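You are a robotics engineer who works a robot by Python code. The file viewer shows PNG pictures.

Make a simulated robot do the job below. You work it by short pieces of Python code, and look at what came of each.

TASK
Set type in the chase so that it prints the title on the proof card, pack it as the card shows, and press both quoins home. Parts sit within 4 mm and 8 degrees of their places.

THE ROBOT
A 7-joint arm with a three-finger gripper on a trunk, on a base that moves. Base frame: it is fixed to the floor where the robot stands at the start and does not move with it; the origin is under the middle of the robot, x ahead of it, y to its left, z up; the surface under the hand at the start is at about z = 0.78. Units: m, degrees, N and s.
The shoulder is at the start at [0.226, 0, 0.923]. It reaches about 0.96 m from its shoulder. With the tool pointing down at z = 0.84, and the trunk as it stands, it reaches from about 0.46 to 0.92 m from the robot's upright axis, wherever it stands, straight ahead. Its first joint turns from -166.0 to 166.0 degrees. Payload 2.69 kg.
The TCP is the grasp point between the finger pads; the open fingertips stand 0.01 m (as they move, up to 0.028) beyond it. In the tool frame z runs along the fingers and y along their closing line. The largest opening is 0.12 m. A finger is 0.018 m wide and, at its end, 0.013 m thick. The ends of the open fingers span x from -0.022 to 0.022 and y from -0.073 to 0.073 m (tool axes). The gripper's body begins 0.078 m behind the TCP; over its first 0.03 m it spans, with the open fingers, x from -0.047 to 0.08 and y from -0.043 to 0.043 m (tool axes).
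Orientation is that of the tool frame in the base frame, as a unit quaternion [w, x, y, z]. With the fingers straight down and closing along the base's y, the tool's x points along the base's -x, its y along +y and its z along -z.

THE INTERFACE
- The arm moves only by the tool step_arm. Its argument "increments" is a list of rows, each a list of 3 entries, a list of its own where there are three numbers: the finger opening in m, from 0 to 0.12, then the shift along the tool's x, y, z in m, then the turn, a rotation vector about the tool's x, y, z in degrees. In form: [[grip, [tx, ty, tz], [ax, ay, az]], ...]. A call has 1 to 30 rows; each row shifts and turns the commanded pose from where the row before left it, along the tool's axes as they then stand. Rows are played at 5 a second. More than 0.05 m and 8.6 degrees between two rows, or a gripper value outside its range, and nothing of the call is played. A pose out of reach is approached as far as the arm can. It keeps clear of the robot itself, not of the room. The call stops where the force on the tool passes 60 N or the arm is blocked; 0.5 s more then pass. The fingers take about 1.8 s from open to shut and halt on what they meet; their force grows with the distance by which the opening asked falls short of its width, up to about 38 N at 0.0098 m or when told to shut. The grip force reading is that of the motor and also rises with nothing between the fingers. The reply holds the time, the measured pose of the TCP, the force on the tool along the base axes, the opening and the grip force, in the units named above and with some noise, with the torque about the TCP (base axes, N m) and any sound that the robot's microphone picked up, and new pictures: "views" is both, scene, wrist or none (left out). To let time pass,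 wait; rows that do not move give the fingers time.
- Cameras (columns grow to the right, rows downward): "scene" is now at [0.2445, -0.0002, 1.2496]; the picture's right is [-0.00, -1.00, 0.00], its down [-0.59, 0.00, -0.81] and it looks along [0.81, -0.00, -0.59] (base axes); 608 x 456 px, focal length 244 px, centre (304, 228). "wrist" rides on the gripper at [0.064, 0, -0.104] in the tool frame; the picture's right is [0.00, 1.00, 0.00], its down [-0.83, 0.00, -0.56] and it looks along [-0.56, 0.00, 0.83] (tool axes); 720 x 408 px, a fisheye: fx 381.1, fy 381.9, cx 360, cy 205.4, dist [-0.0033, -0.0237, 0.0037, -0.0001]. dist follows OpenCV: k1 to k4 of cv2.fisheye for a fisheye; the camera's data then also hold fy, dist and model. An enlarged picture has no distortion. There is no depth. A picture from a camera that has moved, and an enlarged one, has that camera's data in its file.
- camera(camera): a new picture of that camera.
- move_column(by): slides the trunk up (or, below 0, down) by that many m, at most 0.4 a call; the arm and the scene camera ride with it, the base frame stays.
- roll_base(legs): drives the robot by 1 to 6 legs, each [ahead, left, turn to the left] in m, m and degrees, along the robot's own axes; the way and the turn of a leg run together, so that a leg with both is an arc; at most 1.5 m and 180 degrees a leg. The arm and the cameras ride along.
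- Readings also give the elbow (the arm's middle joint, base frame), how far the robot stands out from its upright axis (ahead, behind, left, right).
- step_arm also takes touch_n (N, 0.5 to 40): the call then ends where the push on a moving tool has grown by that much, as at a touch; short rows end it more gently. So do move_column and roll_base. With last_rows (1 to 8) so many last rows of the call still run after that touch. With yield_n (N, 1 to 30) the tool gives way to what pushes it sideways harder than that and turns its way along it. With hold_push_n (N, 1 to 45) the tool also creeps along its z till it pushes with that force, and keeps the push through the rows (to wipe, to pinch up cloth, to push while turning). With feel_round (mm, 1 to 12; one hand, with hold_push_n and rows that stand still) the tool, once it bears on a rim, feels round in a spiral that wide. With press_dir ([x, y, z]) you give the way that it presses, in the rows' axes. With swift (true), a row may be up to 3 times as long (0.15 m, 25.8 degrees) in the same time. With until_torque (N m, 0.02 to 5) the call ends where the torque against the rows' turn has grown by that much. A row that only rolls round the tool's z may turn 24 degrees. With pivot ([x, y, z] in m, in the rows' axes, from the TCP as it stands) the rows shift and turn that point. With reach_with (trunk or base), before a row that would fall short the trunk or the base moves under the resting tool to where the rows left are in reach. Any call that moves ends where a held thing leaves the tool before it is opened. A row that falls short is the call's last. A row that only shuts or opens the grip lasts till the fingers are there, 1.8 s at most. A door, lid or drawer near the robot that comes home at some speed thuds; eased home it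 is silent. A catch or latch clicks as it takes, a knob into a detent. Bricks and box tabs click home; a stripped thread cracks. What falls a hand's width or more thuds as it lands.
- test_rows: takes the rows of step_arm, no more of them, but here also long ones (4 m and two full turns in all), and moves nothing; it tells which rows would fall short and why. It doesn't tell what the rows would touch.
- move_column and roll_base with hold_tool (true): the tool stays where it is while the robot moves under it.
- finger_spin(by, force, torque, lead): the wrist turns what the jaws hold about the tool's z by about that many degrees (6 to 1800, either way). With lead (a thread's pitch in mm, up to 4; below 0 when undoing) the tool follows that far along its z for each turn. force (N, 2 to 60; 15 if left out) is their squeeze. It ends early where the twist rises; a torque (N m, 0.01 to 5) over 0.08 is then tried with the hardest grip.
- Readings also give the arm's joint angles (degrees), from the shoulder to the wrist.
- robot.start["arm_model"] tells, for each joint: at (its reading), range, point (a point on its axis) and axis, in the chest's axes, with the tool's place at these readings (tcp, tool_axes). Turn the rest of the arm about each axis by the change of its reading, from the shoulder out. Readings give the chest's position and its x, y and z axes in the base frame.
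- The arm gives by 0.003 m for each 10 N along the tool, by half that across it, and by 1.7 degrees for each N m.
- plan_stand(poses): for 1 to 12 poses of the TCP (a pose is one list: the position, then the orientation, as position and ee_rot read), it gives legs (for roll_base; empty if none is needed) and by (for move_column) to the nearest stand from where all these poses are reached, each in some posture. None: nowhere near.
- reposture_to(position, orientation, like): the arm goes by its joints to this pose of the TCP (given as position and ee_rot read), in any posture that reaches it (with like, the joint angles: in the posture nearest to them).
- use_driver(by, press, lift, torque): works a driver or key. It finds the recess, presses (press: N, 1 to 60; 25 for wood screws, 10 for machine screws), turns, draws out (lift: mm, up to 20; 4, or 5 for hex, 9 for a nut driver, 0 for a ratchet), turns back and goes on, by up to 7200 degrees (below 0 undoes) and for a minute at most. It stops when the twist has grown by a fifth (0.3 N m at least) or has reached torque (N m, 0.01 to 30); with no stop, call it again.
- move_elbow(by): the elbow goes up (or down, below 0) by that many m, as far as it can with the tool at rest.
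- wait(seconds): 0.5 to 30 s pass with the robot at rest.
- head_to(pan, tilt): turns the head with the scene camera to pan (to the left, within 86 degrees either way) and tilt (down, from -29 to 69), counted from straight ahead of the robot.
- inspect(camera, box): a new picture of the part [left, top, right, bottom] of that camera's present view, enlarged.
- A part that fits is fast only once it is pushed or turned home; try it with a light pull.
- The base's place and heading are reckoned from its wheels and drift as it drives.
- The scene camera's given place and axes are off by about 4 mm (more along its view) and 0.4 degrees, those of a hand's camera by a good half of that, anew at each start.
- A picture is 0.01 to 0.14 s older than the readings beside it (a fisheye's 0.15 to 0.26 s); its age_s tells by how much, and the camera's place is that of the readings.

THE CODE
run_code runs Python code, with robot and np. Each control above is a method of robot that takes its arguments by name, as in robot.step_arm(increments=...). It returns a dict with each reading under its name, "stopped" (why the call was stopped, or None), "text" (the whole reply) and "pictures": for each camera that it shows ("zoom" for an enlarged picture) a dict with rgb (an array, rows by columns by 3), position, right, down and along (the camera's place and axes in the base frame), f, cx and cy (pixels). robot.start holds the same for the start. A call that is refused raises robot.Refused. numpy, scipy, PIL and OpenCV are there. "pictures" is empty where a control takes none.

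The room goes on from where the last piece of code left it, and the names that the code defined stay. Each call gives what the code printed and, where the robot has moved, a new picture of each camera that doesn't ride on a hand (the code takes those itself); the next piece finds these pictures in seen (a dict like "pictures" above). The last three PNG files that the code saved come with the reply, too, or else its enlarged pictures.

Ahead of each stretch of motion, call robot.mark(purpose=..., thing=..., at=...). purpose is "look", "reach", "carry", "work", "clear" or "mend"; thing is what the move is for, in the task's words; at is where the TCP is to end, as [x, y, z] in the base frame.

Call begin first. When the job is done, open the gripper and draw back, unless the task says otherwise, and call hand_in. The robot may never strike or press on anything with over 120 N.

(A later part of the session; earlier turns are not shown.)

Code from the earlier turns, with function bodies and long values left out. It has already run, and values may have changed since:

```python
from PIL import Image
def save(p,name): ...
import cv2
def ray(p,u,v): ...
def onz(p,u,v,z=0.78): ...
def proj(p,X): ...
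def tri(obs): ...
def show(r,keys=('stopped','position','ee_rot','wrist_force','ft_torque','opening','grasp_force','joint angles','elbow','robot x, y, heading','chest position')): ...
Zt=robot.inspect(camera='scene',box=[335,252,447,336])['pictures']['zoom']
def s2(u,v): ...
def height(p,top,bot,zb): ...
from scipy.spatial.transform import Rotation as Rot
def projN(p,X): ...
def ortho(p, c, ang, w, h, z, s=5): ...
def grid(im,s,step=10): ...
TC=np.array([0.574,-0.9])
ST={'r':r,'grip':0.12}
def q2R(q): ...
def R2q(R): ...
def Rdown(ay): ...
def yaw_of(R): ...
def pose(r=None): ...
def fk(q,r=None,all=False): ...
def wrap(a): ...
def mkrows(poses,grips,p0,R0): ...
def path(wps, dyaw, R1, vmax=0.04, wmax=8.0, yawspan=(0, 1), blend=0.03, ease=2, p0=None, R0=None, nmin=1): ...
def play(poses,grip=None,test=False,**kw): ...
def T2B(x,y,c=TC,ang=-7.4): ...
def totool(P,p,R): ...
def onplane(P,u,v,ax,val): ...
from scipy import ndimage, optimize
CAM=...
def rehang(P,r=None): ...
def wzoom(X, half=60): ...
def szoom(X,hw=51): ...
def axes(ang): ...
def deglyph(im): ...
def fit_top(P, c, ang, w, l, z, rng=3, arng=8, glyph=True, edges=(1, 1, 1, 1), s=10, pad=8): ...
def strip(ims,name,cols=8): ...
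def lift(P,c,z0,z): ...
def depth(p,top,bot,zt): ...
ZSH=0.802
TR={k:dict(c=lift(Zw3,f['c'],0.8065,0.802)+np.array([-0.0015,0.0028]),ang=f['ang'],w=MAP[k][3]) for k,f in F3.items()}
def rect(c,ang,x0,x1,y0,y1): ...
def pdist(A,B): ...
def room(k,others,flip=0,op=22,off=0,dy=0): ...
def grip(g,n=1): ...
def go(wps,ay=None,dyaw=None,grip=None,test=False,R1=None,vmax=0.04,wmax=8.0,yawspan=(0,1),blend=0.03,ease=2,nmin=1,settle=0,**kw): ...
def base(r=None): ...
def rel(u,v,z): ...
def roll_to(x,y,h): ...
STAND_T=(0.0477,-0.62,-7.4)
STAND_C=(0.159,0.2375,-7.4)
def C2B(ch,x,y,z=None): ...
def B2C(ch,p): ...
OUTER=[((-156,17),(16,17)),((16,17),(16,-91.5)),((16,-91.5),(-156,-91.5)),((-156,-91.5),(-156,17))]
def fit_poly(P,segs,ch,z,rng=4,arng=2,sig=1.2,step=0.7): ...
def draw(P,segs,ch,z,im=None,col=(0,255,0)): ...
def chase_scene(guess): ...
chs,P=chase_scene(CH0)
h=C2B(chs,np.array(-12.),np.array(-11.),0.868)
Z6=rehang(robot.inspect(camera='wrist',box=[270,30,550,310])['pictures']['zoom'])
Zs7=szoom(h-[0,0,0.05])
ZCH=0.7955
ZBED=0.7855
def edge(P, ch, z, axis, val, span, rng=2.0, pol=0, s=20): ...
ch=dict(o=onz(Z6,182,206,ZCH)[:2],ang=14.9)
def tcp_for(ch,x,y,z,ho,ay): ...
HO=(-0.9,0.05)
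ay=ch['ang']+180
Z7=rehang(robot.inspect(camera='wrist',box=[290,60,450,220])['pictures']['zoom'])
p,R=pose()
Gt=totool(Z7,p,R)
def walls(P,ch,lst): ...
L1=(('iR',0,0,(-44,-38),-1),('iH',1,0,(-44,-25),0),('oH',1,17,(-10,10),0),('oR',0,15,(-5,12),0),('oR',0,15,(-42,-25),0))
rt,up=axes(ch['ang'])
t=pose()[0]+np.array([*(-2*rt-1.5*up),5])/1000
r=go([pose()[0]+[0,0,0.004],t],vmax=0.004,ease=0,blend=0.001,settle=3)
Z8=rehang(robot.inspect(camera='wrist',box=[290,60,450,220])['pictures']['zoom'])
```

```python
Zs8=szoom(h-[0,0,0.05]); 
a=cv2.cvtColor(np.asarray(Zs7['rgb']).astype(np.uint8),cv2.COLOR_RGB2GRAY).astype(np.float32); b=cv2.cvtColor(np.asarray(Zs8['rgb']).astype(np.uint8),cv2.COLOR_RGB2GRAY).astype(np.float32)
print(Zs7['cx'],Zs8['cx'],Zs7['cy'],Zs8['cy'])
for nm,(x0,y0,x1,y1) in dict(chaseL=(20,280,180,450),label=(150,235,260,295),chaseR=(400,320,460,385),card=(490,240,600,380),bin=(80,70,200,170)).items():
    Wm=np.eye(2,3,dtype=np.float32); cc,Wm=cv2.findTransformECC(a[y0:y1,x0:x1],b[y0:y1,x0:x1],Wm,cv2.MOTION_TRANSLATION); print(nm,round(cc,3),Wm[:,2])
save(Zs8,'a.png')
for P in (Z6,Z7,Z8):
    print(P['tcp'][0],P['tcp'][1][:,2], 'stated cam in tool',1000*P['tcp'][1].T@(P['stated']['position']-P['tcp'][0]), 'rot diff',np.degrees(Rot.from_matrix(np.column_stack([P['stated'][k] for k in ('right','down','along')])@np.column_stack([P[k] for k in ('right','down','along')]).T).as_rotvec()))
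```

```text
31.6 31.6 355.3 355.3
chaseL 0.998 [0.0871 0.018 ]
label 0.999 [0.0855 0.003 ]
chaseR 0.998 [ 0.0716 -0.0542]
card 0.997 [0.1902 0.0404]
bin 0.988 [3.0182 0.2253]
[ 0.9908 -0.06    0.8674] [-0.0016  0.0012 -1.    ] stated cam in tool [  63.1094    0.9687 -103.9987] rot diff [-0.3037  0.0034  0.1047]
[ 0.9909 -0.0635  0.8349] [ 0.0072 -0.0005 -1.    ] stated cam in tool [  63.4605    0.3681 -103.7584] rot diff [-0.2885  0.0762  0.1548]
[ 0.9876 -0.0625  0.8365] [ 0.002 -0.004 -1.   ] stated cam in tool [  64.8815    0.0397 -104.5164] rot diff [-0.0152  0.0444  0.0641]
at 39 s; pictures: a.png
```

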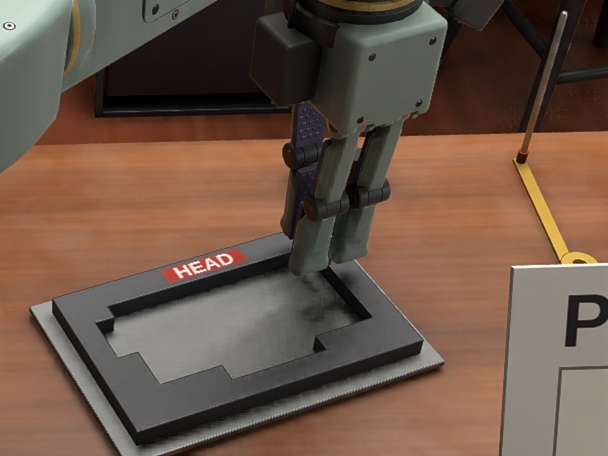

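```python
def nudge(ds,dyaw=0,n=None,settle=2,grip=None,vmax=0.004,**kw):
    # small shifts (mm, base axes), one after the other; the hand's tilt is left as it is
    p,R=pose(); ps=[]
    if np.ndim(ds)==1: ds=[ds]
    for j,d in enumerate(ds):
        d=np.array(d,float)/1000; k=n or max(1,int(np.ceil(np.linalg.norm(d)/vmax)))
        for i in range(k):
            p=p+d/k
            if j==0: R=Rot.from_euler('z',dyaw/k,degrees=True).as_matrix()@R
            ps.append((p,R))
    return play(ps+[ps[-1]]*settle,grip,**kw)
def cv(ch,dx,dy,dz=0): rt,up=axes(ch['ang']); return np.array([*(dx*rt+dy*up),dz])
print(B2C(ch,onz(Z8,185,300,ZCH)),B2C(ch,onz(Z8,192,300,ZCH)),B2C(ch,onz(Z8,200,320,ZBED)))
robot.mark(purpose='carry',thing='space to the right end of the first line',at=[0.991,-0.063,0.826])
p0=pose()[0]
r=nudge([cv(ch,0,0,-5),cv(ch,1.0,3.0,-3)]); show(r); print(B2C(ch,pose()[0])-B2C(ch,p0),1000*(pose()[0]-p0)[2])
Z9=rehang(robot.inspect(camera='wrist',box=[290,60,450,220])['pictures']['zoom']); save(Z9,'b.png'); walls(Z9,ch,L1)
print('space at',B2C(ch,pose()[0]+pose()[1]@np.array([HO[0],HO[1],30])/1000))
```

```text
[-1.2351  0.8878] [-1.233   0.2236] [-7.2215  0.293 ]
stopped: None | position: [0.9888, -0.0626, 0.8292] | ee_rot: [0.001, 0.793, -0.61, 0.001] | wrist_force: [0.5, 0.6, -0.6] | ft_torque: [-0.01, 0.01, 0.0] | opening: 0.0178 | grasp_force: 8.8 | joint angles: [-16.8, 95.5, 93.9, 61.0, 83.2, 89.2, 22.2] | elbow: [0.7427, 0.2034, 1.0611] | robot x, y, heading: [0.1623, 0.2246, -8.8] | chest position: [0.286, 0.206, 1.0323]
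[0.4052 1.1339] -7.299999999999973
   iR (-44, -38) -0.95 129
   iH (-44, -25) 1.15 77
   oH (-10, 10) 18.25 645
   oR (-5, 12) 14.95 219
   oR (-42, -25) 15.05 124
space at [ -9.1956 -10.731 ]
at 41 s; pictures: scene, b.png
```

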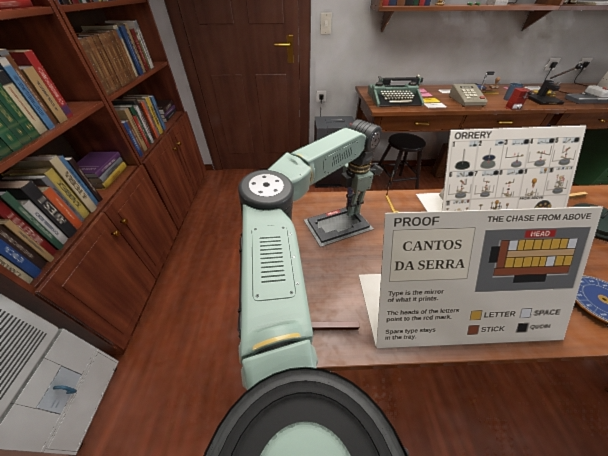

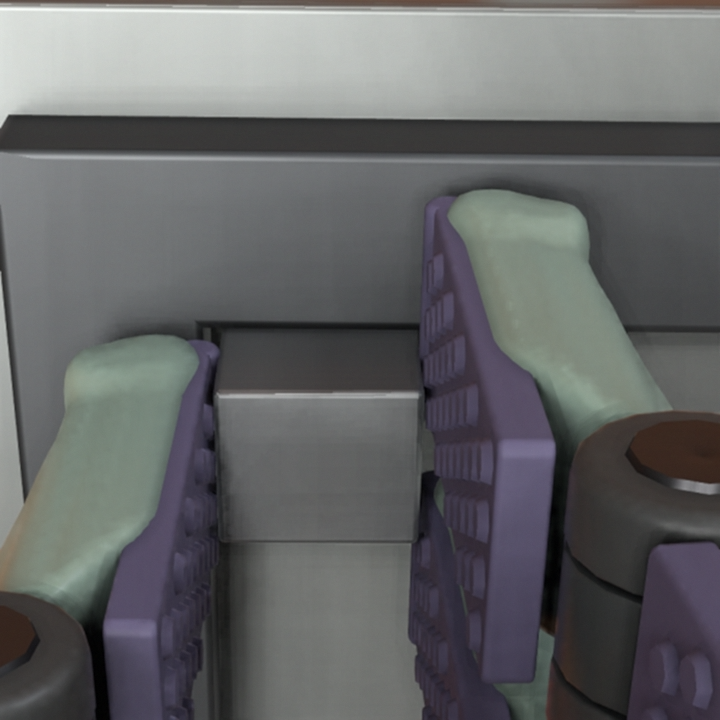

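```python
p0=pose()[0]
r=nudge([cv(ch,0.6,2.0,-1.5),cv(ch,0,0,-5)],vmax=0.001,settle=0,touch_n=2.0); show(r); print(r['text'][:300]); print(B2C(ch,pose()[0])-B2C(ch,p0),1000*(pose()[0]-p0)[2])
r=robot.wait(seconds=0.5); ST['r']=r; show(r)
Z9=rehang(robot.inspect(camera='wrist',box=[290,60,450,220])['pictures']['zoom']); save(Z9,'b.png'); walls(Z9,ch,L1)
print('space at',B2C(ch,pose()[0]+pose()[1]@np.array([HO[0],HO[1],30])/1000))
```

```text
stopped: stopped in row 4: the force on the tool changed by as much as was asked; the commanded pose now lies on the row's line, as far along as the tool got | position: [0.9912, -0.0627, 0.8275] | ee_rot: [0.002, 0.792, -0.61, -0.002] | wrist_force: [-2.9, 1.6, 0.2] | ft_torque: [0.09, 0.07, -0.06] | opening: 0.0178 | grasp_force: 9.1 | joint angles: [-16.4, 95.4, 94.0, 60.1, 83.1, 89.4, 22.9] | elbow: [0.7431, 0.1986, 1.0635] | robot x, y, heading: [0.1623, 0.2246, -8.8] | chest position: [0.2858, 0.2061, 1.0324]
time_s: 42.0
position: [0.9912, -0.0627, 0.8275]
ee_rot: [0.002, 0.792, -0.61, -0.002]
wrist_force: [-2.9, 1.6, 0.2]
ft_torque: [0.09, 0.07, -0.06]
opening: 0.0178
grasp_force: 9.1
joint angles: [-16.4, 95.4, 94.0, 60.1, 83.1, 89.4, 22.9]
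elbow: [0.7431, 0.1986, 1.0635]
joints allow a turn about the
[0.7138 2.2936] -1.7000000000000348
stopped: None | position: [0.9914, -0.0627, 0.8275] | ee_rot: [0.001, 0.791, -0.611, -0.005] | wrist_force: [-3.6, 1.8, 0.1] | ft_torque: [0.08, 0.08, -0.08] | opening: 0.0178 | grasp_force: 8.9 | joint angles: [-16.2, 95.4, 94.0, 59.6, 83.0, 89.6, 23.2] | elbow: [0.7463, 0.1992, 1.0627] | robot x, y, heading: [0.1623, 0.2246, -8.8] | chest position: [0.2859, 0.2061, 1.0324]
   iR (-44, -38) -0.15 121
   iH (-44, -25) 1.2 69
   oH (-10, 10) 18.0 395
   oR (-5, 12) 15.75 192
   oR (-42, -25) 15.75 111
space at [-8.7166 -8.4595]
at 42 s; pictures: scene, b.png
```

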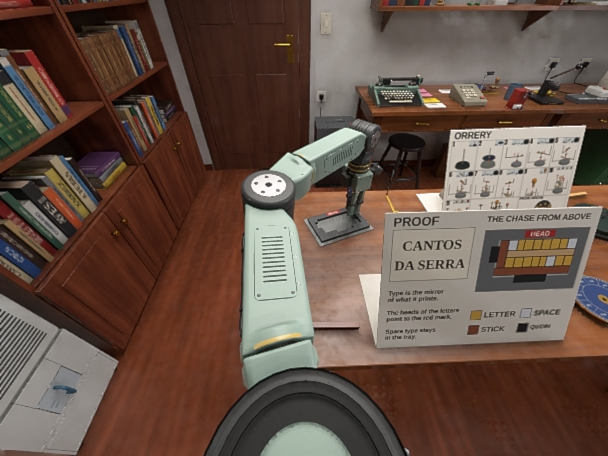

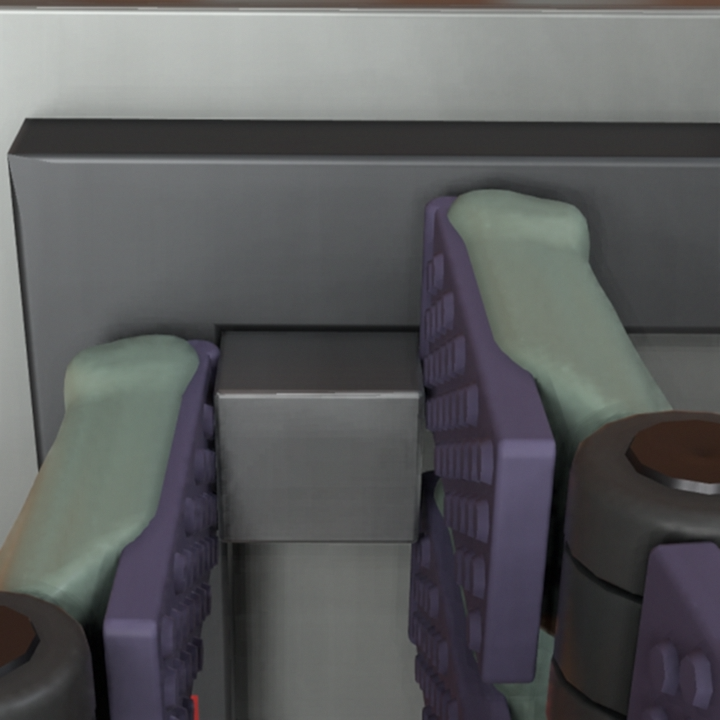

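```python
r=nudge([cv(ch,-0.1,-0.2,-4)],vmax=0.0008,settle=1,touch_n=3.5); show(r); print(r['text'][300:700])
Z9=rehang(robot.inspect(camera='wrist',box=[290,60,450,220])['pictures']['zoom']); save(Z9,'b.png'); walls(Z9,ch,L1)
```

```text
stopped: None | position: [0.9907, -0.0619, 0.8259] | ee_rot: [0.002, 0.791, -0.611, -0.004] | wrist_force: [-2.9, 1.1, 1.5] | ft_torque: [0.09, 0.08, -0.05] | opening: 0.0178 | grasp_force: 9.2 | joint angles: [-16.3, 95.2, 94.1, 59.7, 83.1, 89.4, 23.2] | elbow: [0.7445, 0.1997, 1.0605] | robot x, y, heading: [0.1623, 0.2246, -8.8] | chest position: [0.2857, 0.2061, 1.0324]
e tool's z of: [140.0, -200.0]
trunk travel left (down, up): [-0.609, 0.004]
robot x, y, heading: [0.1623, 0.2246, -8.8]
stands out: [0.918, 0.306, 0.306, 0.306]
chest position: [0.2857, 0.2061, 1.0324]
chest axes: [[0.9879, -0.155, 0.0003], [0.155, 0.9879, -0.0001], [-0.0003, 0.0002, 1.0]]
head pan, tilt: [0.1, 45.0]
   iR (-44, -38) -1.0 97
   iH (-44, -25) 0.75 66
   oH (-10, 10) 17.55 402
   oR (-5, 12) 14.85 188
   oR (-42, -25) 14.9 121
at 44 s; pictures: scene, b.png
```

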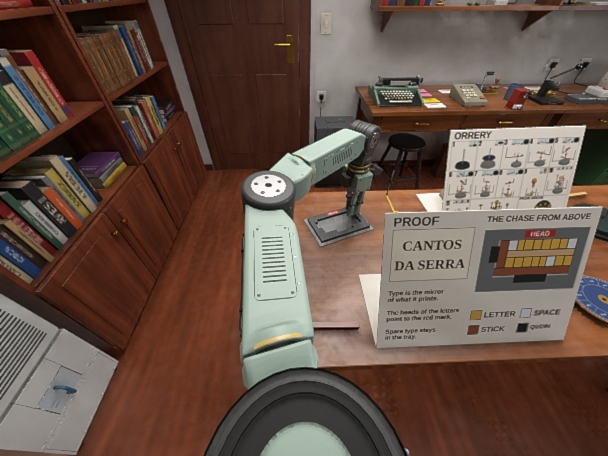

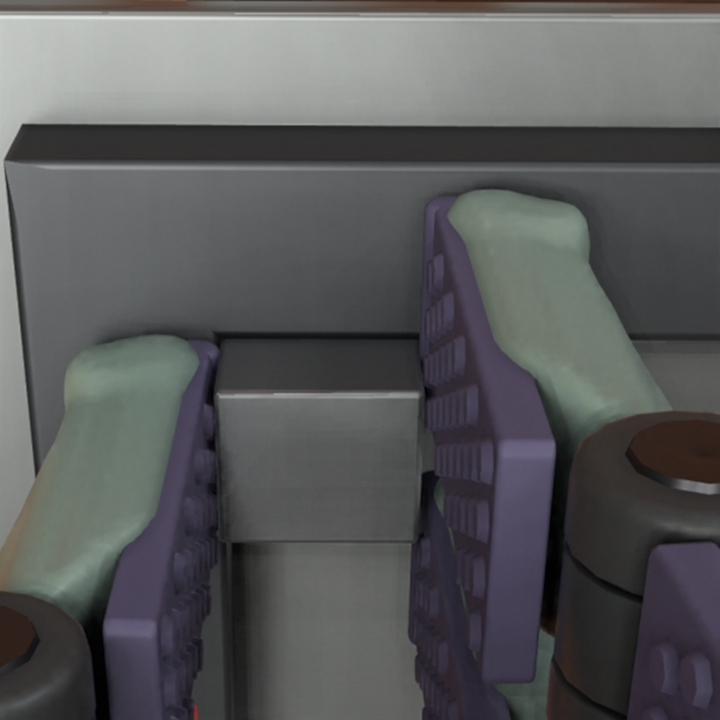

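```python
Z10=rehang(robot.inspect(camera='wrist',box=[280,50,600,230])['pictures']['zoom']); save(Z10,'a.png')
L2=(('oH',1,17.5,(0,12),0),('oF',1,-90.5,(-5,12),0),('iF',1,-65,(-12,-3),-1))
for P in (Z6,Z10): walls(P,ch,L2); print(P['position'])
p,R=pose(); Gt=totool(Z9,p,R)
for uv in ((320,393),(320,338),(320,304)): print(1000*onplane(Gt,*uv,0,0.0066))
```

```text
oH (0, 12) 17.25 317
   oF (-5, 12) -90.7 145
   iF (-12, -3) -65.3 100
[ 1.0073 -0.122   0.9713]
   oH (0, 12) 17.5 341
   oF (-5, 12) -90.55 104
   iF (-12, -3) -64.95 99
[ 1.0083 -0.1239  0.9296]
[ 6.6     0.1058 21.8364]
[ 6.6     0.1335 33.787 ]
[ 6.6     0.1528 42.0848]
at 44 s; pictures: a.png
```

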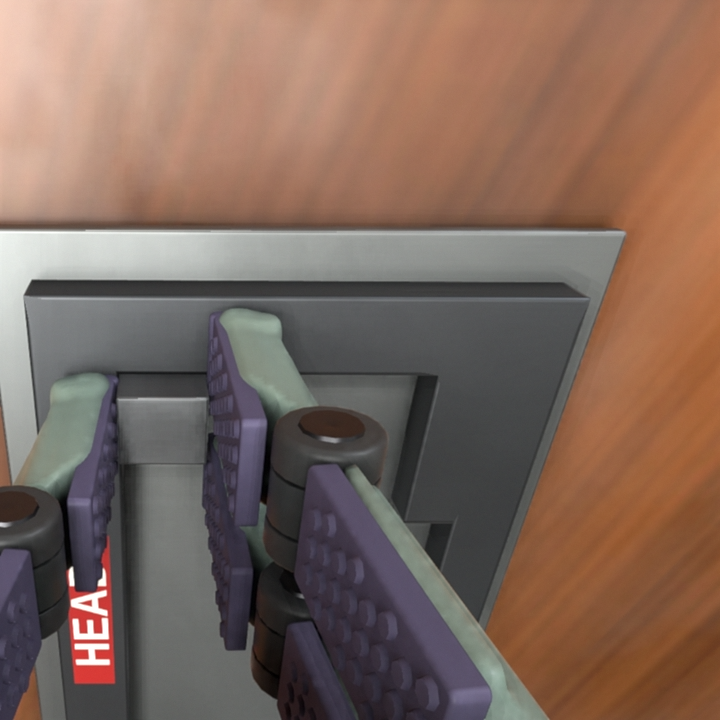

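```python
robot.mark(purpose='clear',thing='space in the chase',at=list(rel(0.66,-0.14,1.115)))
r=grip(0.024); show(r)
r=go(pose()[0]+[0,0,0.045],vmax=0.025,ease=1,settle=2); show(r)
Z11=rehang(robot.inspect(camera='wrist',box=[305,60,425,180])['pictures']['zoom']); save(Z11,'a.png'); walls(Z11,ch,L1[2:4])
Image.fromarray(grid(ortho(Z11,C2B(ch,-10.,-10.),ch['ang'],60,60,ZBED+0.020,12),12,5)).save('b.png')
```

```text
stopped: None | position: [0.9906, -0.0623, 0.8259] | ee_rot: [0.003, 0.791, -0.612, -0.003] | wrist_force: [-0.3, -0.3, 1.6] | ft_torque: [-0.02, -0.04, -0.03] | opening: 0.0235 | grasp_force: 0.1 | joint angles: [-16.2, 95.2, 94.1, 59.7, 83.1, 89.5, 23.3] | elbow: [0.7445, 0.1997, 1.0605] | robot x, y, heading: [0.1623, 0.2246, -8.8] | chest position: [0.286, 0.206, 1.0324]
stopped: None | position: [0.9919, -0.0603, 0.8685] | ee_rot: [0.0, 0.791, -0.611, -0.001] | wrist_force: [-0.1, -0.4, -0.2] | ft_torque: [0.01, 0.01, 0.0] | opening: 0.0235 | grasp_force: 0.0 | joint angles: [-16.3, 98.5, 92.3, 59.0, 81.5, 92.4, 23.7] | elbow: [0.742, 0.2004, 1.084] | robot x, y, heading: [0.1623, 0.2246, -8.8] | chest position: [0.286, 0.206, 1.0323]
   oH (-10, 10) 17.45 440
   oR (-5, 12) 15.1 212
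at 46 s; pictures: scene, a.png, b.png
```

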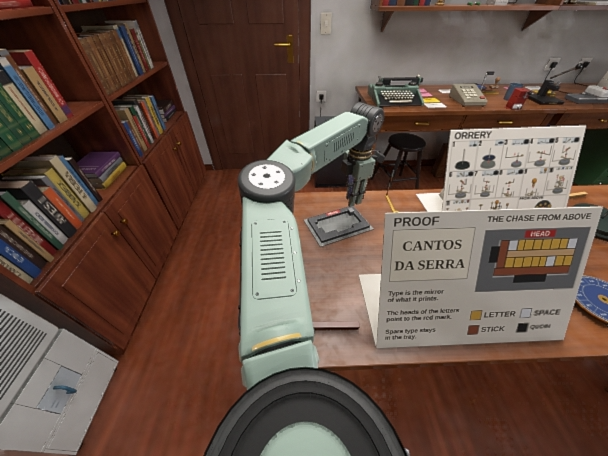

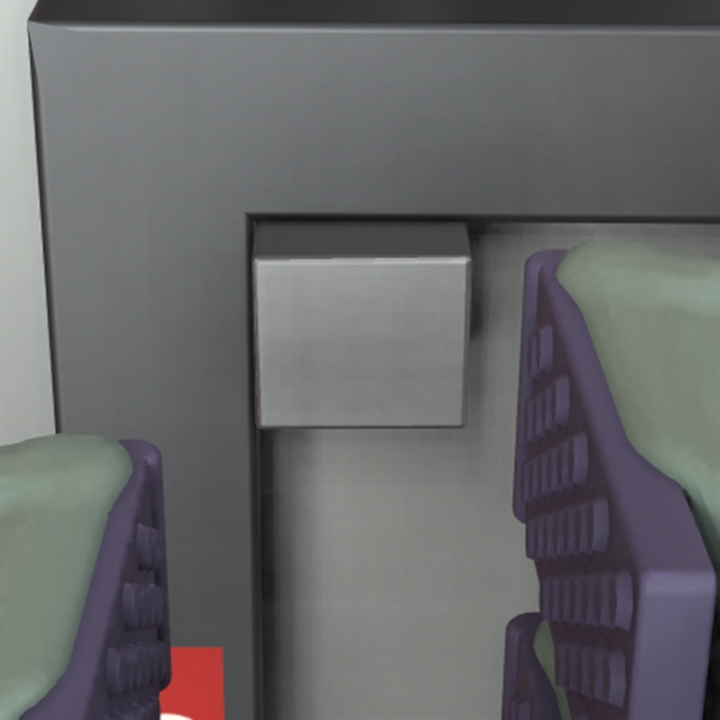

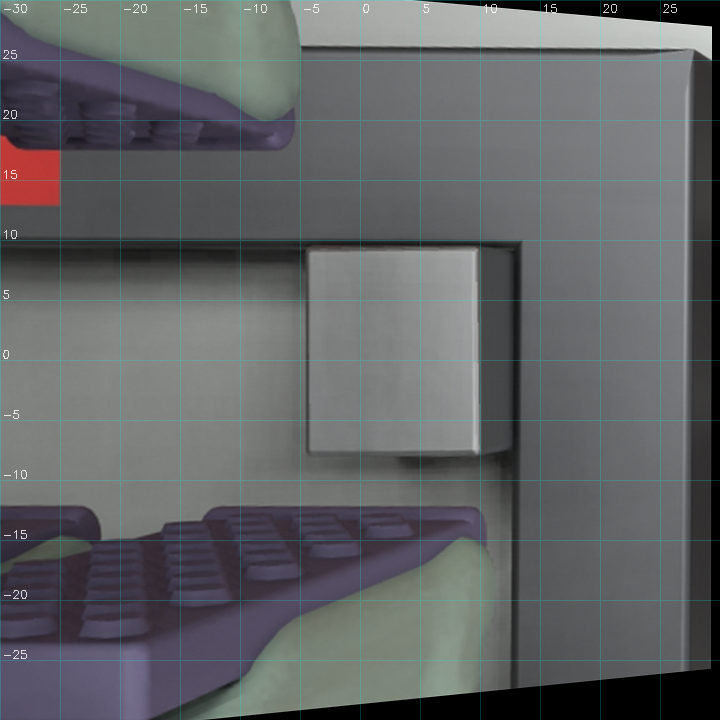

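```python
CHW=dict(ch); CHS=dict(chs)   # the same chase as the hand camera and the head camera gave it
def tray_scene():
    P=szoom([*ST.get('tc',TC),0.80],66)
    ref=cv2.cvtColor(ortho(Zt,TC+T2B(-10,-5)-TC,-7.4,200,160,0.802,2),cv2.COLOR_RGB2GRAY); c0=T2B(-10,-5); g=ST.get('tc',c0); best=None
    for a in np.arange(-4,4.01,0.25):
        im=cv2.cvtColor(ortho(P,g,-7.4+a,280,240,0.802,2),cv2.COLOR_RGB2GRAY); m=cv2.matchTemplate(im,ref,cv2.TM_CCOEFF_NORMED); _,v,_,loc=cv2.minMaxLoc(m)
        if best is None or v>best[0]: best=(v,a,loc)
    v,a,loc=best; c1=T2B((loc[0]-80)/2,-(loc[1]-80)/2,g,-7.4+a); ST['tc']=c1
    Rz=Rot.from_euler('z',a,degrees=True).as_matrix()[:2,:2]; ST['trayT']=(c0,c1,Rz,a); print('tray match',round(v,2),'shift',1000*(c1-c0),'turn',a); return P
def tray_item(k):
    c0,c1,Rz,a=ST['trayT']; return c1+Rz@(TR[k]['c']-c0),TR[k]['ang']+a
def leave_chase(ay,g=0.024):
    p=pose()[0]; c=rel(0.66,-0.14,1.115)
    dy=wrap(ay-yaw_of(pose()[1])) if not isinstance(ay,tuple) else ay[1]
    ay=ay if not isinstance(ay,tuple) else ay[0]
    r=go([np.array([p[0]-0.03,p[1]+0.01,1.06]),c],ay=ay,dyaw=dy,blend=0.1,yawspan=(0.1,1),grip=g); show(r,('stopped','position','joint angles')); return r
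leave_chase(TR['C']['ang']+180)
robot.mark(purpose='reach',thing='letter C',at=[*TR['C']['c'],0.825])
r=roll_to(*STAND_T); show(r)
P=tray_scene(); save(P,'a.png'); print(tray_item('C'))
```

```text
stopped: None | position: [0.7922, -0.0169, 1.1146] | joint angles: [-36.3, 120.2, 69.2, 91.1, 58.4, 107.2, -21.5]
stopped: None | position: [0.6787, -0.8459, 1.1119] | ee_rot: [-0.003, 0.898, -0.441, 0.002] | wrist_force: [0.5, -0.2, 0.2] | ft_torque: [0.01, 0.01, -0.01] | opening: 0.0235 | grasp_force: 0.0 | joint angles: [-36.3, 120.2, 69.3, 91.1, 58.3, 107.3, -21.5] | elbow: [0.5535, -0.5294, 1.2215] | robot x, y, heading: [0.0492, -0.609, -8.8] | chest position: [0.1706, -0.6284, 1.0315]
tray match 0.94 shift [-3.4647  0.4962] turn -0.75
(array([ 0.5296, -0.9777]), np.float64(36.73802611948616))
at 56 s; pictures: scene, a.png
```

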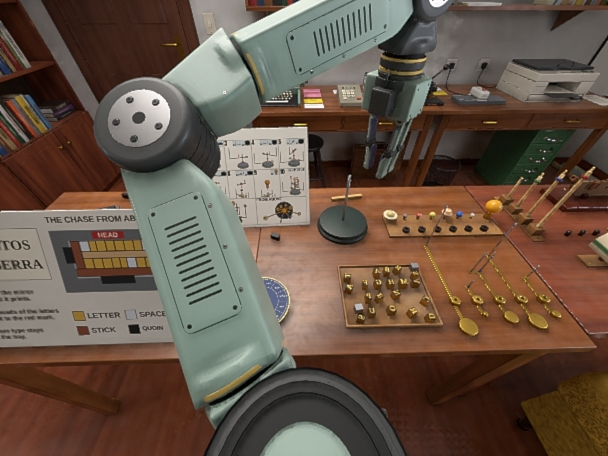

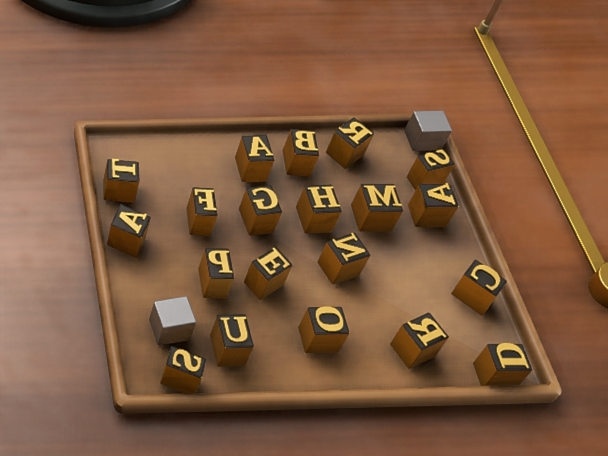

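```python
TIP=0.0273; ZTOP=0.0222   # shoulder of a held letter, in the tool frame
def in_tool(c,z):
    p,R=pose(); return 1000*R.T@(np.array([c[0],c[1],z])-p)
def look_item(k,c,ang,rng=3,arng=4,half=60,z=None,edges=(1,1,1,1)):
    z=z or ZSH; P=wzoom([*c,z],half); w=TR[k]['w']
    f=fit_top(P,c,ang,w-0.2,17.8,z,rng=rng,arng=arng,glyph=k[:2]!='sp',edges=edges,pad=14); f['P']=P
    print(k,'in tool',in_tool(f['c'],z).round(2),'yaw off',round(wrap(f['ang']+180-yaw_of(pose()[1])),2),'size',round(f['w'],2),round(f['l'],2),'score',round(f['score'],1)); return f
def hover_item(k,turn=0,g=0.024,dyaw=None,off=(0,0)):
    c,a=tray_item(k); ay=a+180+turn; h=np.array([*c,0.856])+Rdown(ay)@np.array([off[0],off[1],0])/1000
    r=go([h+[0,0,0.09],h],ay=ay,dyaw=dyaw,grip=g,blend=0.06,yawspan=(0,0.85),settle=2); show(r,('stopped','position','wrist_force','opening','joint angles'))
    f=look_item(k,c,a,rng=4); strip([f['im'],cv2.resize(np.asarray(f['P']['rgb']).astype(np.uint8),(460,460))],'a.png'); return f
f=hover_item('C')
```

```text
stopped: None | position: [0.5284, -0.9795, 0.8574] | wrist_force: [1.2, 0.0, -0.3] | opening: 0.0235 | joint angles: [-16.3, 103.2, 88.8, 118.6, 77.9, 84.8, -57.2]
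C in tool [-0.84  0.26 55.4 ] yaw off 0.48 size 12.49 18.12 score 6.0
at 58 s; pictures: scene, a.png
```

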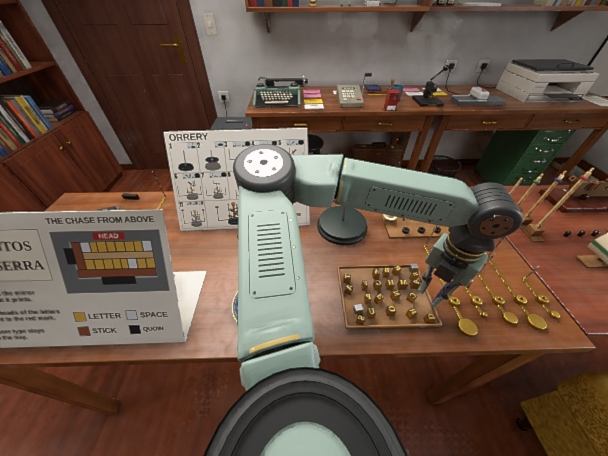

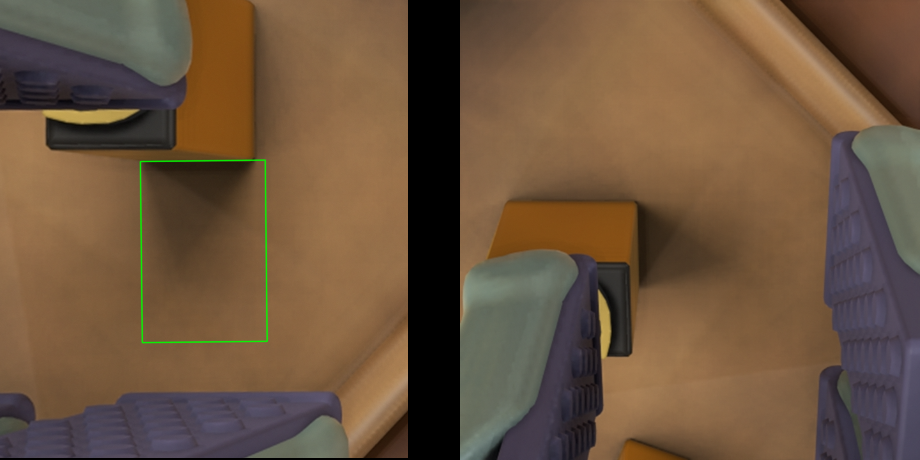

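```python
show(ST['r']); print(ST['r']['head pan, tilt'])
print({k:P[k] for k in ('position','right','down','along','f','cx','cy','age_s')}); print({k:Zt[k] for k in ('position','right','down','along','f','cx','cy')})
Pold=P; P=tray_scene(); print({k:P[k] for k in ('position','right','down','along','f','cx','cy','age_s')}); print(tray_item('C'))
print(f['P']['stated'],f['P']['position'])
strip([grid(ortho(Q,TC,-7.4,260,200,0.802,2.5),2.5,20) for Q in (Zt,Pold,P)],'a.png',2)
Wx=rehang(robot.camera(camera='wrist')['pictures']['wrist']); Image.fromarray(grid(ortho(Wx,TC,-7.4,260,200,0.802,4),4,20)).save('b.png')
```

```text
stopped: None | position: [0.5284, -0.9795, 0.8574] | ee_rot: [-0.001, 0.894, -0.447, 0.001] | wrist_force: [1.2, 0.0, -0.3] | ft_torque: [-0.03, -0.01, -0.02] | opening: 0.0235 | grasp_force: 0.1 | joint angles: [-16.3, 103.2, 88.8, 118.6, 77.9, 84.8, -57.2] | elbow: [0.6196, -0.6297, 1.1188] | robot x, y, heading: [0.0492, -0.6091, -8.8] | chest position: [0.171, -0.6278, 1.0353]
[0.1, 45.0]
{'position': array([ 0.2817, -0.6443,  1.3452]), 'right': array([-0.1463, -0.9892,  0.0003]), 'down': array([-0.6996,  0.1032, -0.707 ]), 'along': array([ 0.6994, -0.1037, -0.7072]), 'f': 1124.5, 'cx': -78.3, 'cy': -50.7, 'age_s': 0.026}
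{'position': array([ 0.2819, -0.6492,  1.3455]), 'right': array([-0.1225, -0.9925,  0.    ]), 'down': array([-0.7018,  0.0866, -0.7071]), 'along': array([ 0.7017, -0.0866, -0.7072]), 'f': 1325.4, 'cx': -168.3, 'cy': -130.3}
tray match 0.88 shift [-3.4647  0.4962] turn -0.75
{'position': array([ 0.2816, -0.6446,  1.3481]), 'right': array([-0.1463, -0.9892,  0.0001]), 'down': array([-0.6995,  0.1034, -0.7071]), 'along': array([ 0.6995, -0.1036, -0.7071]), 'f': 1124.5, 'cx': -59.9, 'cy': -69.1, 'age_s': 0.048}
(array([ 0.5296, -0.9777]), np.float64(36.73802611948616))
{'position': array([ 0.5662, -1.0306,  0.9613]), 'right': array([-0.7984, -0.6021, -0.0024]), 'down': array([-0.5019,  0.6633,  0.5552]), 'along': array([-0.3328,  0.4445, -0.8317])} [ 0.5669 -1.0305  0.9615]
at 58 s; pictures: a.png, b.png
```

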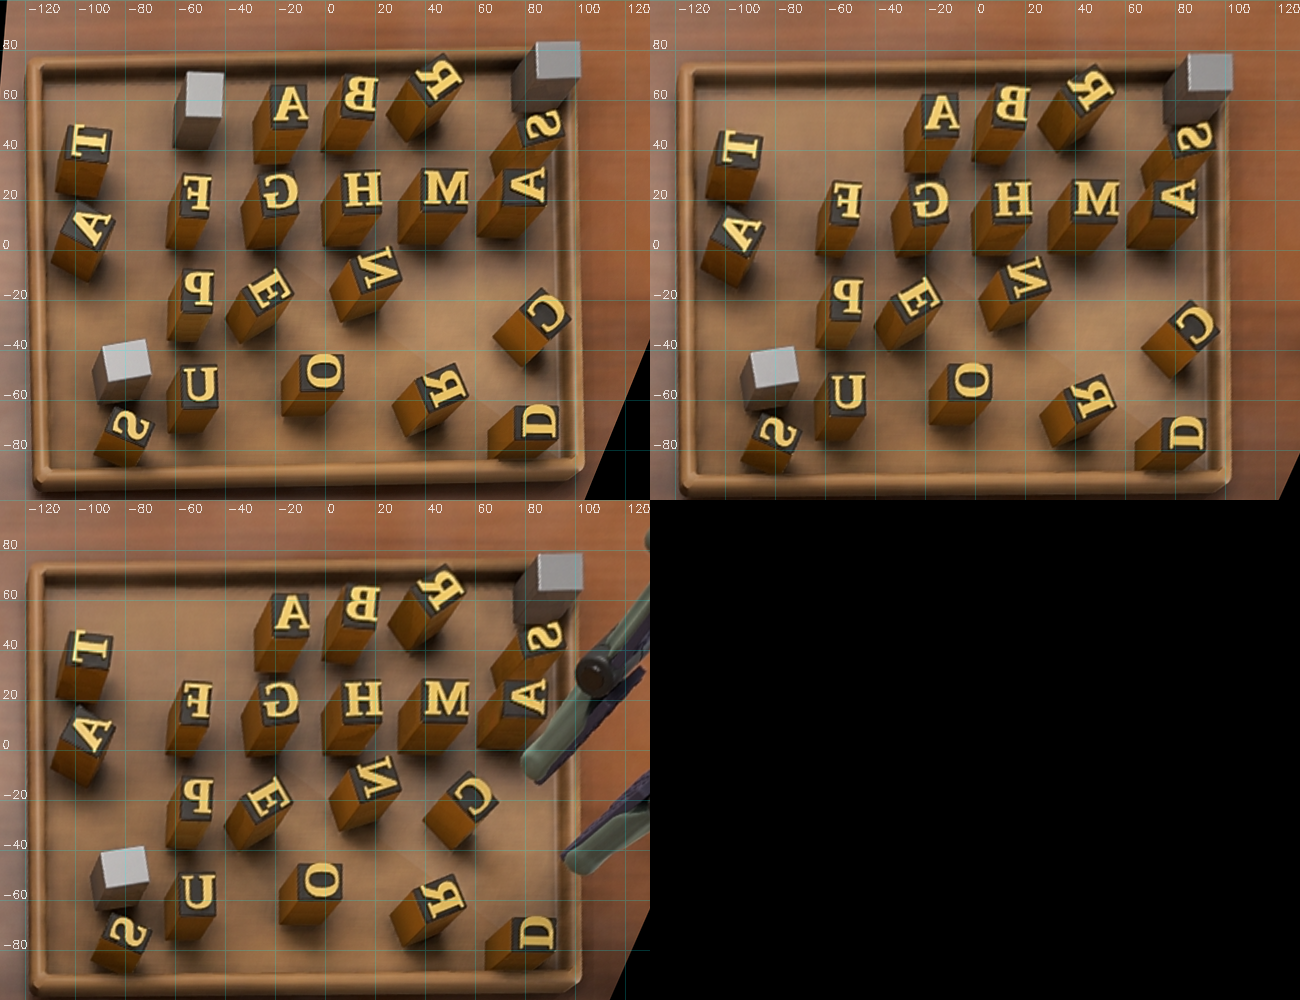

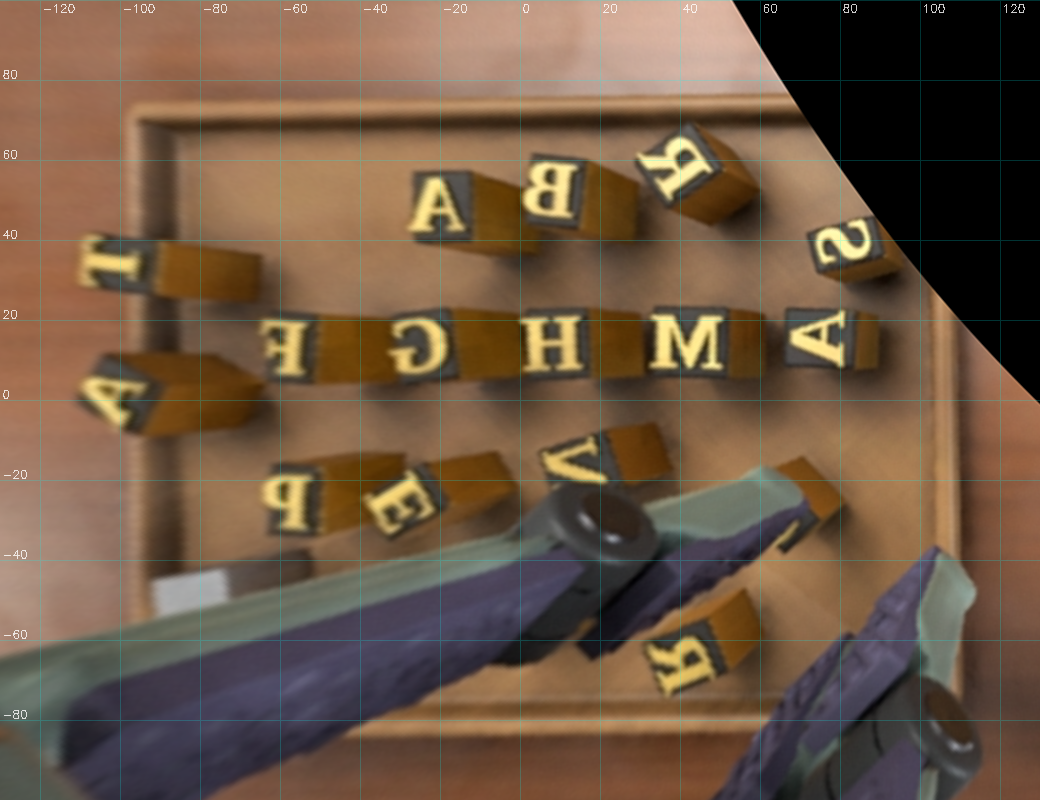

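```python
c,a=tray_item('C'); rt,up=axes(a); cn=c+(-9.3*rt+17.1*up)/1000
c0,c1,Rz,da=ST['trayT']; TR['C']['c']=c0+Rz.T@(cn-c1); GONE={'sp1'}
print(room('C',[k for k in TR if k not in GONE],op=24))
robot.mark(purpose='reach',thing='letter C',at=[*cn,0.825])
h=np.array([*cn,0.843]); r=go([h+[0,0,0.012],h],ay=a+180.5,vmax=0.012,blend=0.01,settle=2); show(r,('stopped','position','wrist_force','opening','joint angles'))
f=look_item('C',cn,a+0.5); strip([f['im'],cv2.resize(np.asarray(f['P']['rgb']).astype(np.uint8),(460,460))],'a.png')
```

```text
[]
stopped: None | position: [0.5379, -0.9587, 0.8426] | wrist_force: [-0.1, -0.6, 0.1] | opening: 0.0235 | joint angles: [-19.9, 102.3, 90.1, 120.9, 79.6, 83.7, -56.2]
C in tool [ 4.08  3.96 40.59] yaw off -0.04 size 12.75 18.0 score 7.6
at 60 s; pictures: scene, a.png
```

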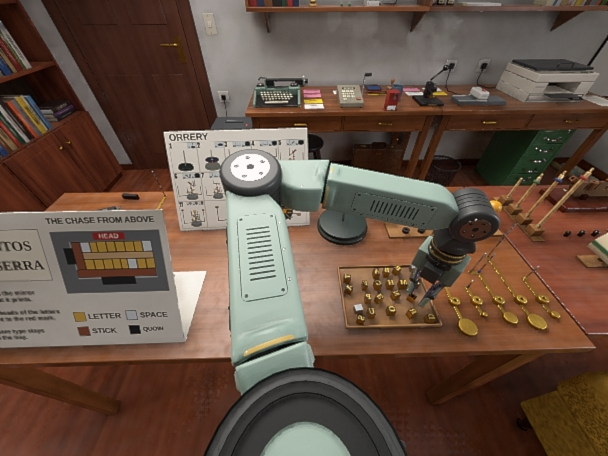

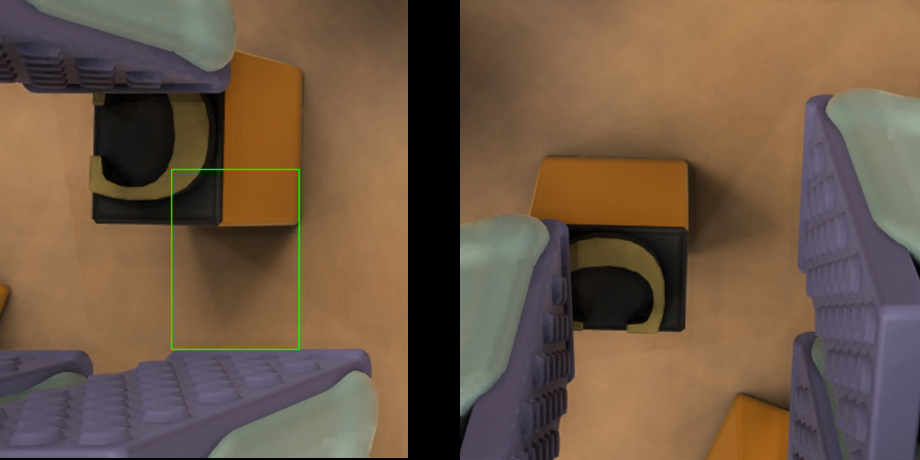

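```python
Pa=szoom([*cn,0.80]); Wa=wzoom([*cn,0.802],75)
r=robot.wait(seconds=1.0); ST['r']=r; show(r); print(r['text'][-200:])
Pb=szoom([*cn,0.80]); Wb=wzoom([*cn,0.802],75)
strip([grid(ortho(Q,T2B(50,-15),-7.4,120,110,0.802,4),4,10) for Q in (Pa,Pb)]+[grid(ortho(Q,cn,a,60,55,0.802,8),8,5) for Q in (Wa,Wb)],'a.png',2)
```

```text
stopped: None | position: [0.5379, -0.9588, 0.8427] | ee_rot: [-0.001, 0.896, -0.444, 0.0] | wrist_force: [-1.0, 0.4, -0.4] | ft_torque: [0.01, 0.01, 0.02] | opening: 0.0235 | grasp_force: 0.1 | joint angles: [-19.9, 102.3, 90.1, 120.9, 79.6, 83.7, -56.2] | elbow: [0.6199, -0.6073, 1.1112] | robot x, y, heading: [0.0492, -0.6091, -8.8] | chest position: [0.171, -0.6279, 1.0353]
0.6091, -8.8]
stands out: [0.633, 0.306, 0.306, 0.341]
chest position: [0.171, -0.6279, 1.0353]
chest axes: [[0.9889, -0.1485, 0.0], [0.1485, 0.9889, 0.0], [0.0, 0.0, 1.0]]
head pan, tilt: [0.1, 45.0]
at 61 s; pictures: scene, a.png
```

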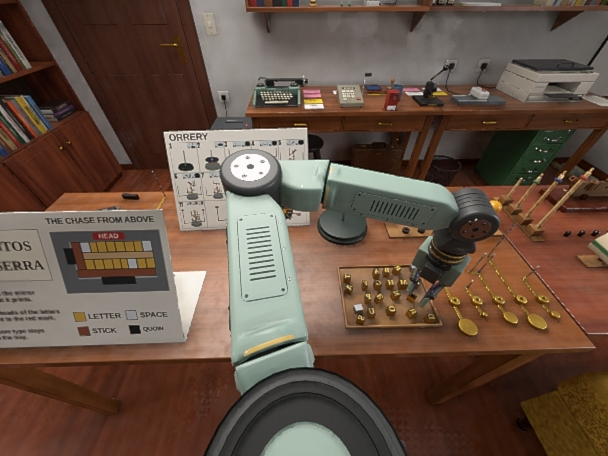

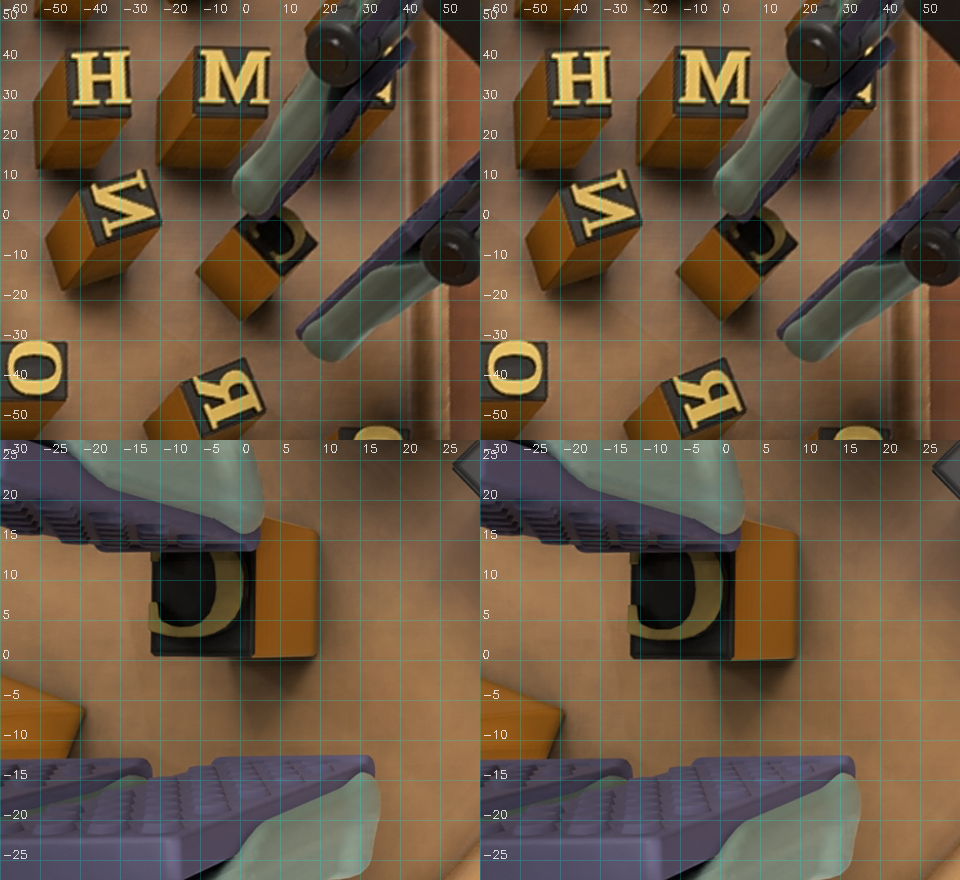

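```python
rt,up=axes(a); cn2=cn+(-4.6*rt+9.2*up)/1000; TR['C']['c']=c0+Rz.T@(cn2-c1)
print(room('C',[k for k in TR if k not in GONE],op=24))
t=np.array([*cn2,ZSH+ZTOP])
r=go([t+[0,0,0.014],t],ay=a+180.5,vmax=0.006,blend=0.005,ease=1,settle=2,touch_n=4); show(r,('stopped','position','wrist_force','opening','joint angles'))
f=look_item('C',cn2,a+0.5); strip([f['im'],cv2.resize(np.asarray(f['P']['rgb']).astype(np.uint8),(460,460))],'a.png')
```

```text
[]
stopped: None | position: [0.5422, -0.9498, 0.8245] | wrist_force: [-0.1, -0.1, -0.3] | opening: 0.0235 | joint angles: [-21.2, 101.1, 92.2, 121.8, 81.7, 82.3, -55.7]
C in tool [ 0.46  0.34 22.5 ] yaw off -1.2 size 13.07 18.06 score 16.2
at 62 s; pictures: scene, a.png
```

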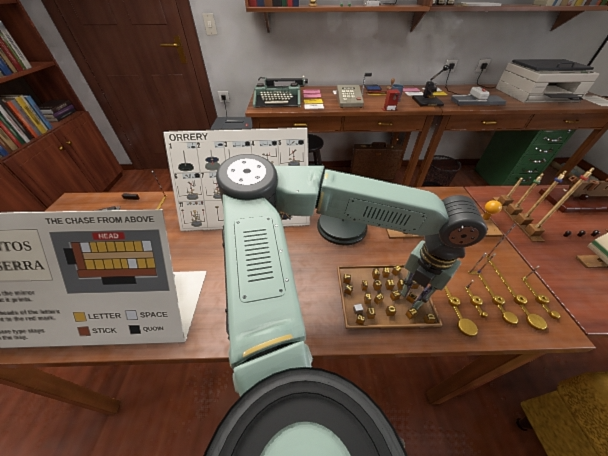

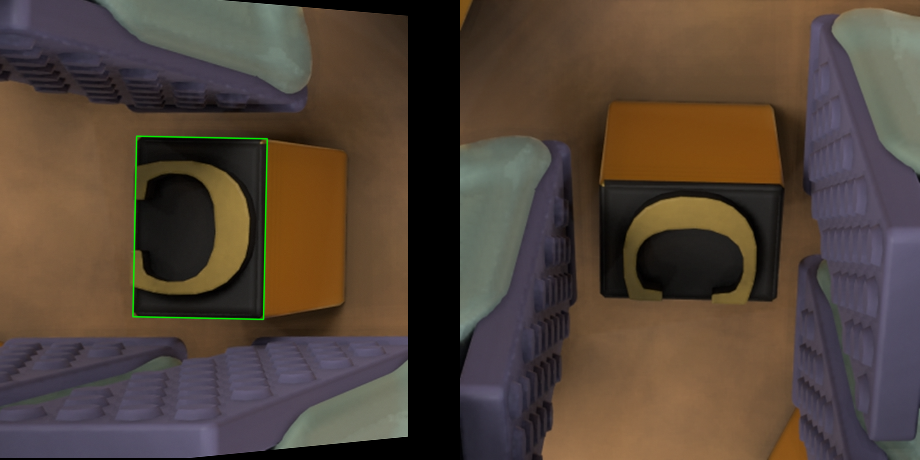

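```python
def held(k,z=None,w=None,l=17.9,ang=0,show_=True):
    # the held piece's top face in the tool frame
    p,R=pose(); z=z or ST.get('zt',ZTOP); w=w or TR[k]['w']-0.1
    P=rehang(robot.inspect(camera='wrist',box=[305,95,425,215])['pictures']['zoom'])
    Rn=Rdown(180); Q=dict(P,position=Rn@CAM['position'],right=Rn@CAM['right'],down=Rn@CAM['down'],along=Rn@CAM['along'])
    f=fit_top(Q,np.zeros(2),ang,w,l,-z,rng=3,arng=4,glyph=k[:2]!='sp',pad=14); ho=1000*Rn.T@np.array([*f['c'],0])
    f['ho']=ho[:2]; f['P']=P; f['dang']=f['ang']-ang
    print('held',k,'at',ho[:2].round(2),'turned',round(f['dang'],2),'size',round(f['w'],2),round(f['l'],2),'score',round(f['score'],1)); return f
def lift_out(ay=194.5,dyaw=None):
    p=pose()[0]; r=go([p+[0,0,0.07],rel(0.66,-0.14,1.115)],ay=ay,dyaw=dyaw,yawspan=(0.15,1),blend=0.045); show(r,('stopped','position','opening','grasp_force','joint angles')); return r
ST['zt']=0.0225
r=grip(0.015,2); r=robot.wait(seconds=0.5); ST['r']=r; show(r,('position','wrist_force','opening','grasp_force')); H1=held('C')
robot.mark(purpose='carry',thing='letter C to the first line',at=list(C2B(CHW,np.array(-21.5),np.array(-9.),0.83)))
if 0.017<r['opening']<0.0185 and r['grasp_force']>5:
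    lift_out(); H2=held('C'); GONE.add('C')
    strip([H1['im'],H2['im']],'a.png')
    if H2['score']>10:
        r=roll_to(*STAND_C); show(r); chs,P=chase_scene(CHS); print(chs); Image.fromarray(draw(P,OUTER,chs,ZCH)).save('b.png')
```

```text
position: [0.5422, -0.9498, 0.8246] | wrist_force: [-0.3, 0.1, 0.6] | opening: 0.0179 | grasp_force: 10.8
held C at [0.77 0.22] turned 1.18 size 13.09 17.94 score 13.7
stopped: None | position: [0.6837, -0.8496, 1.114] | opening: 0.0179 | grasp_force: 10.5 | joint angles: [-32.3, 113.7, 64.4, 89.2, 63.9, 113.7, -0.7]
held C at [0.78 0.1 ] turned 1.04 size 13.06 18.15 score 15.2
stopped: None | position: [0.7934, -0.0057, 1.1147] | ee_rot: [0.004, 0.793, -0.609, -0.002] | wrist_force: [-0.2, -0.3, 0.0] | ft_torque: [0.01, 0.0, 0.02] | opening: 0.0179 | grasp_force: 10.6 | joint angles: [-32.3, 113.7, 64.4, 89.3, 63.9, 113.6, -0.8] | elbow: [0.6842, 0.3003, 1.1903] | robot x, y, heading: [0.1522, 0.2279, -7.9] | chest position: [0.2762, 0.2083, 1.0315]
{'o': array([ 1.0102, -0.0756]), 'ang': np.float64(13.706356736164826), 'd': array([-1.5547, -0.6125, -0.4564]), 'score': np.float64(4.280332760738221), 'label': array([48.8419, 10.1334])}
at 74 s; pictures: scene, a.png, b.png
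```

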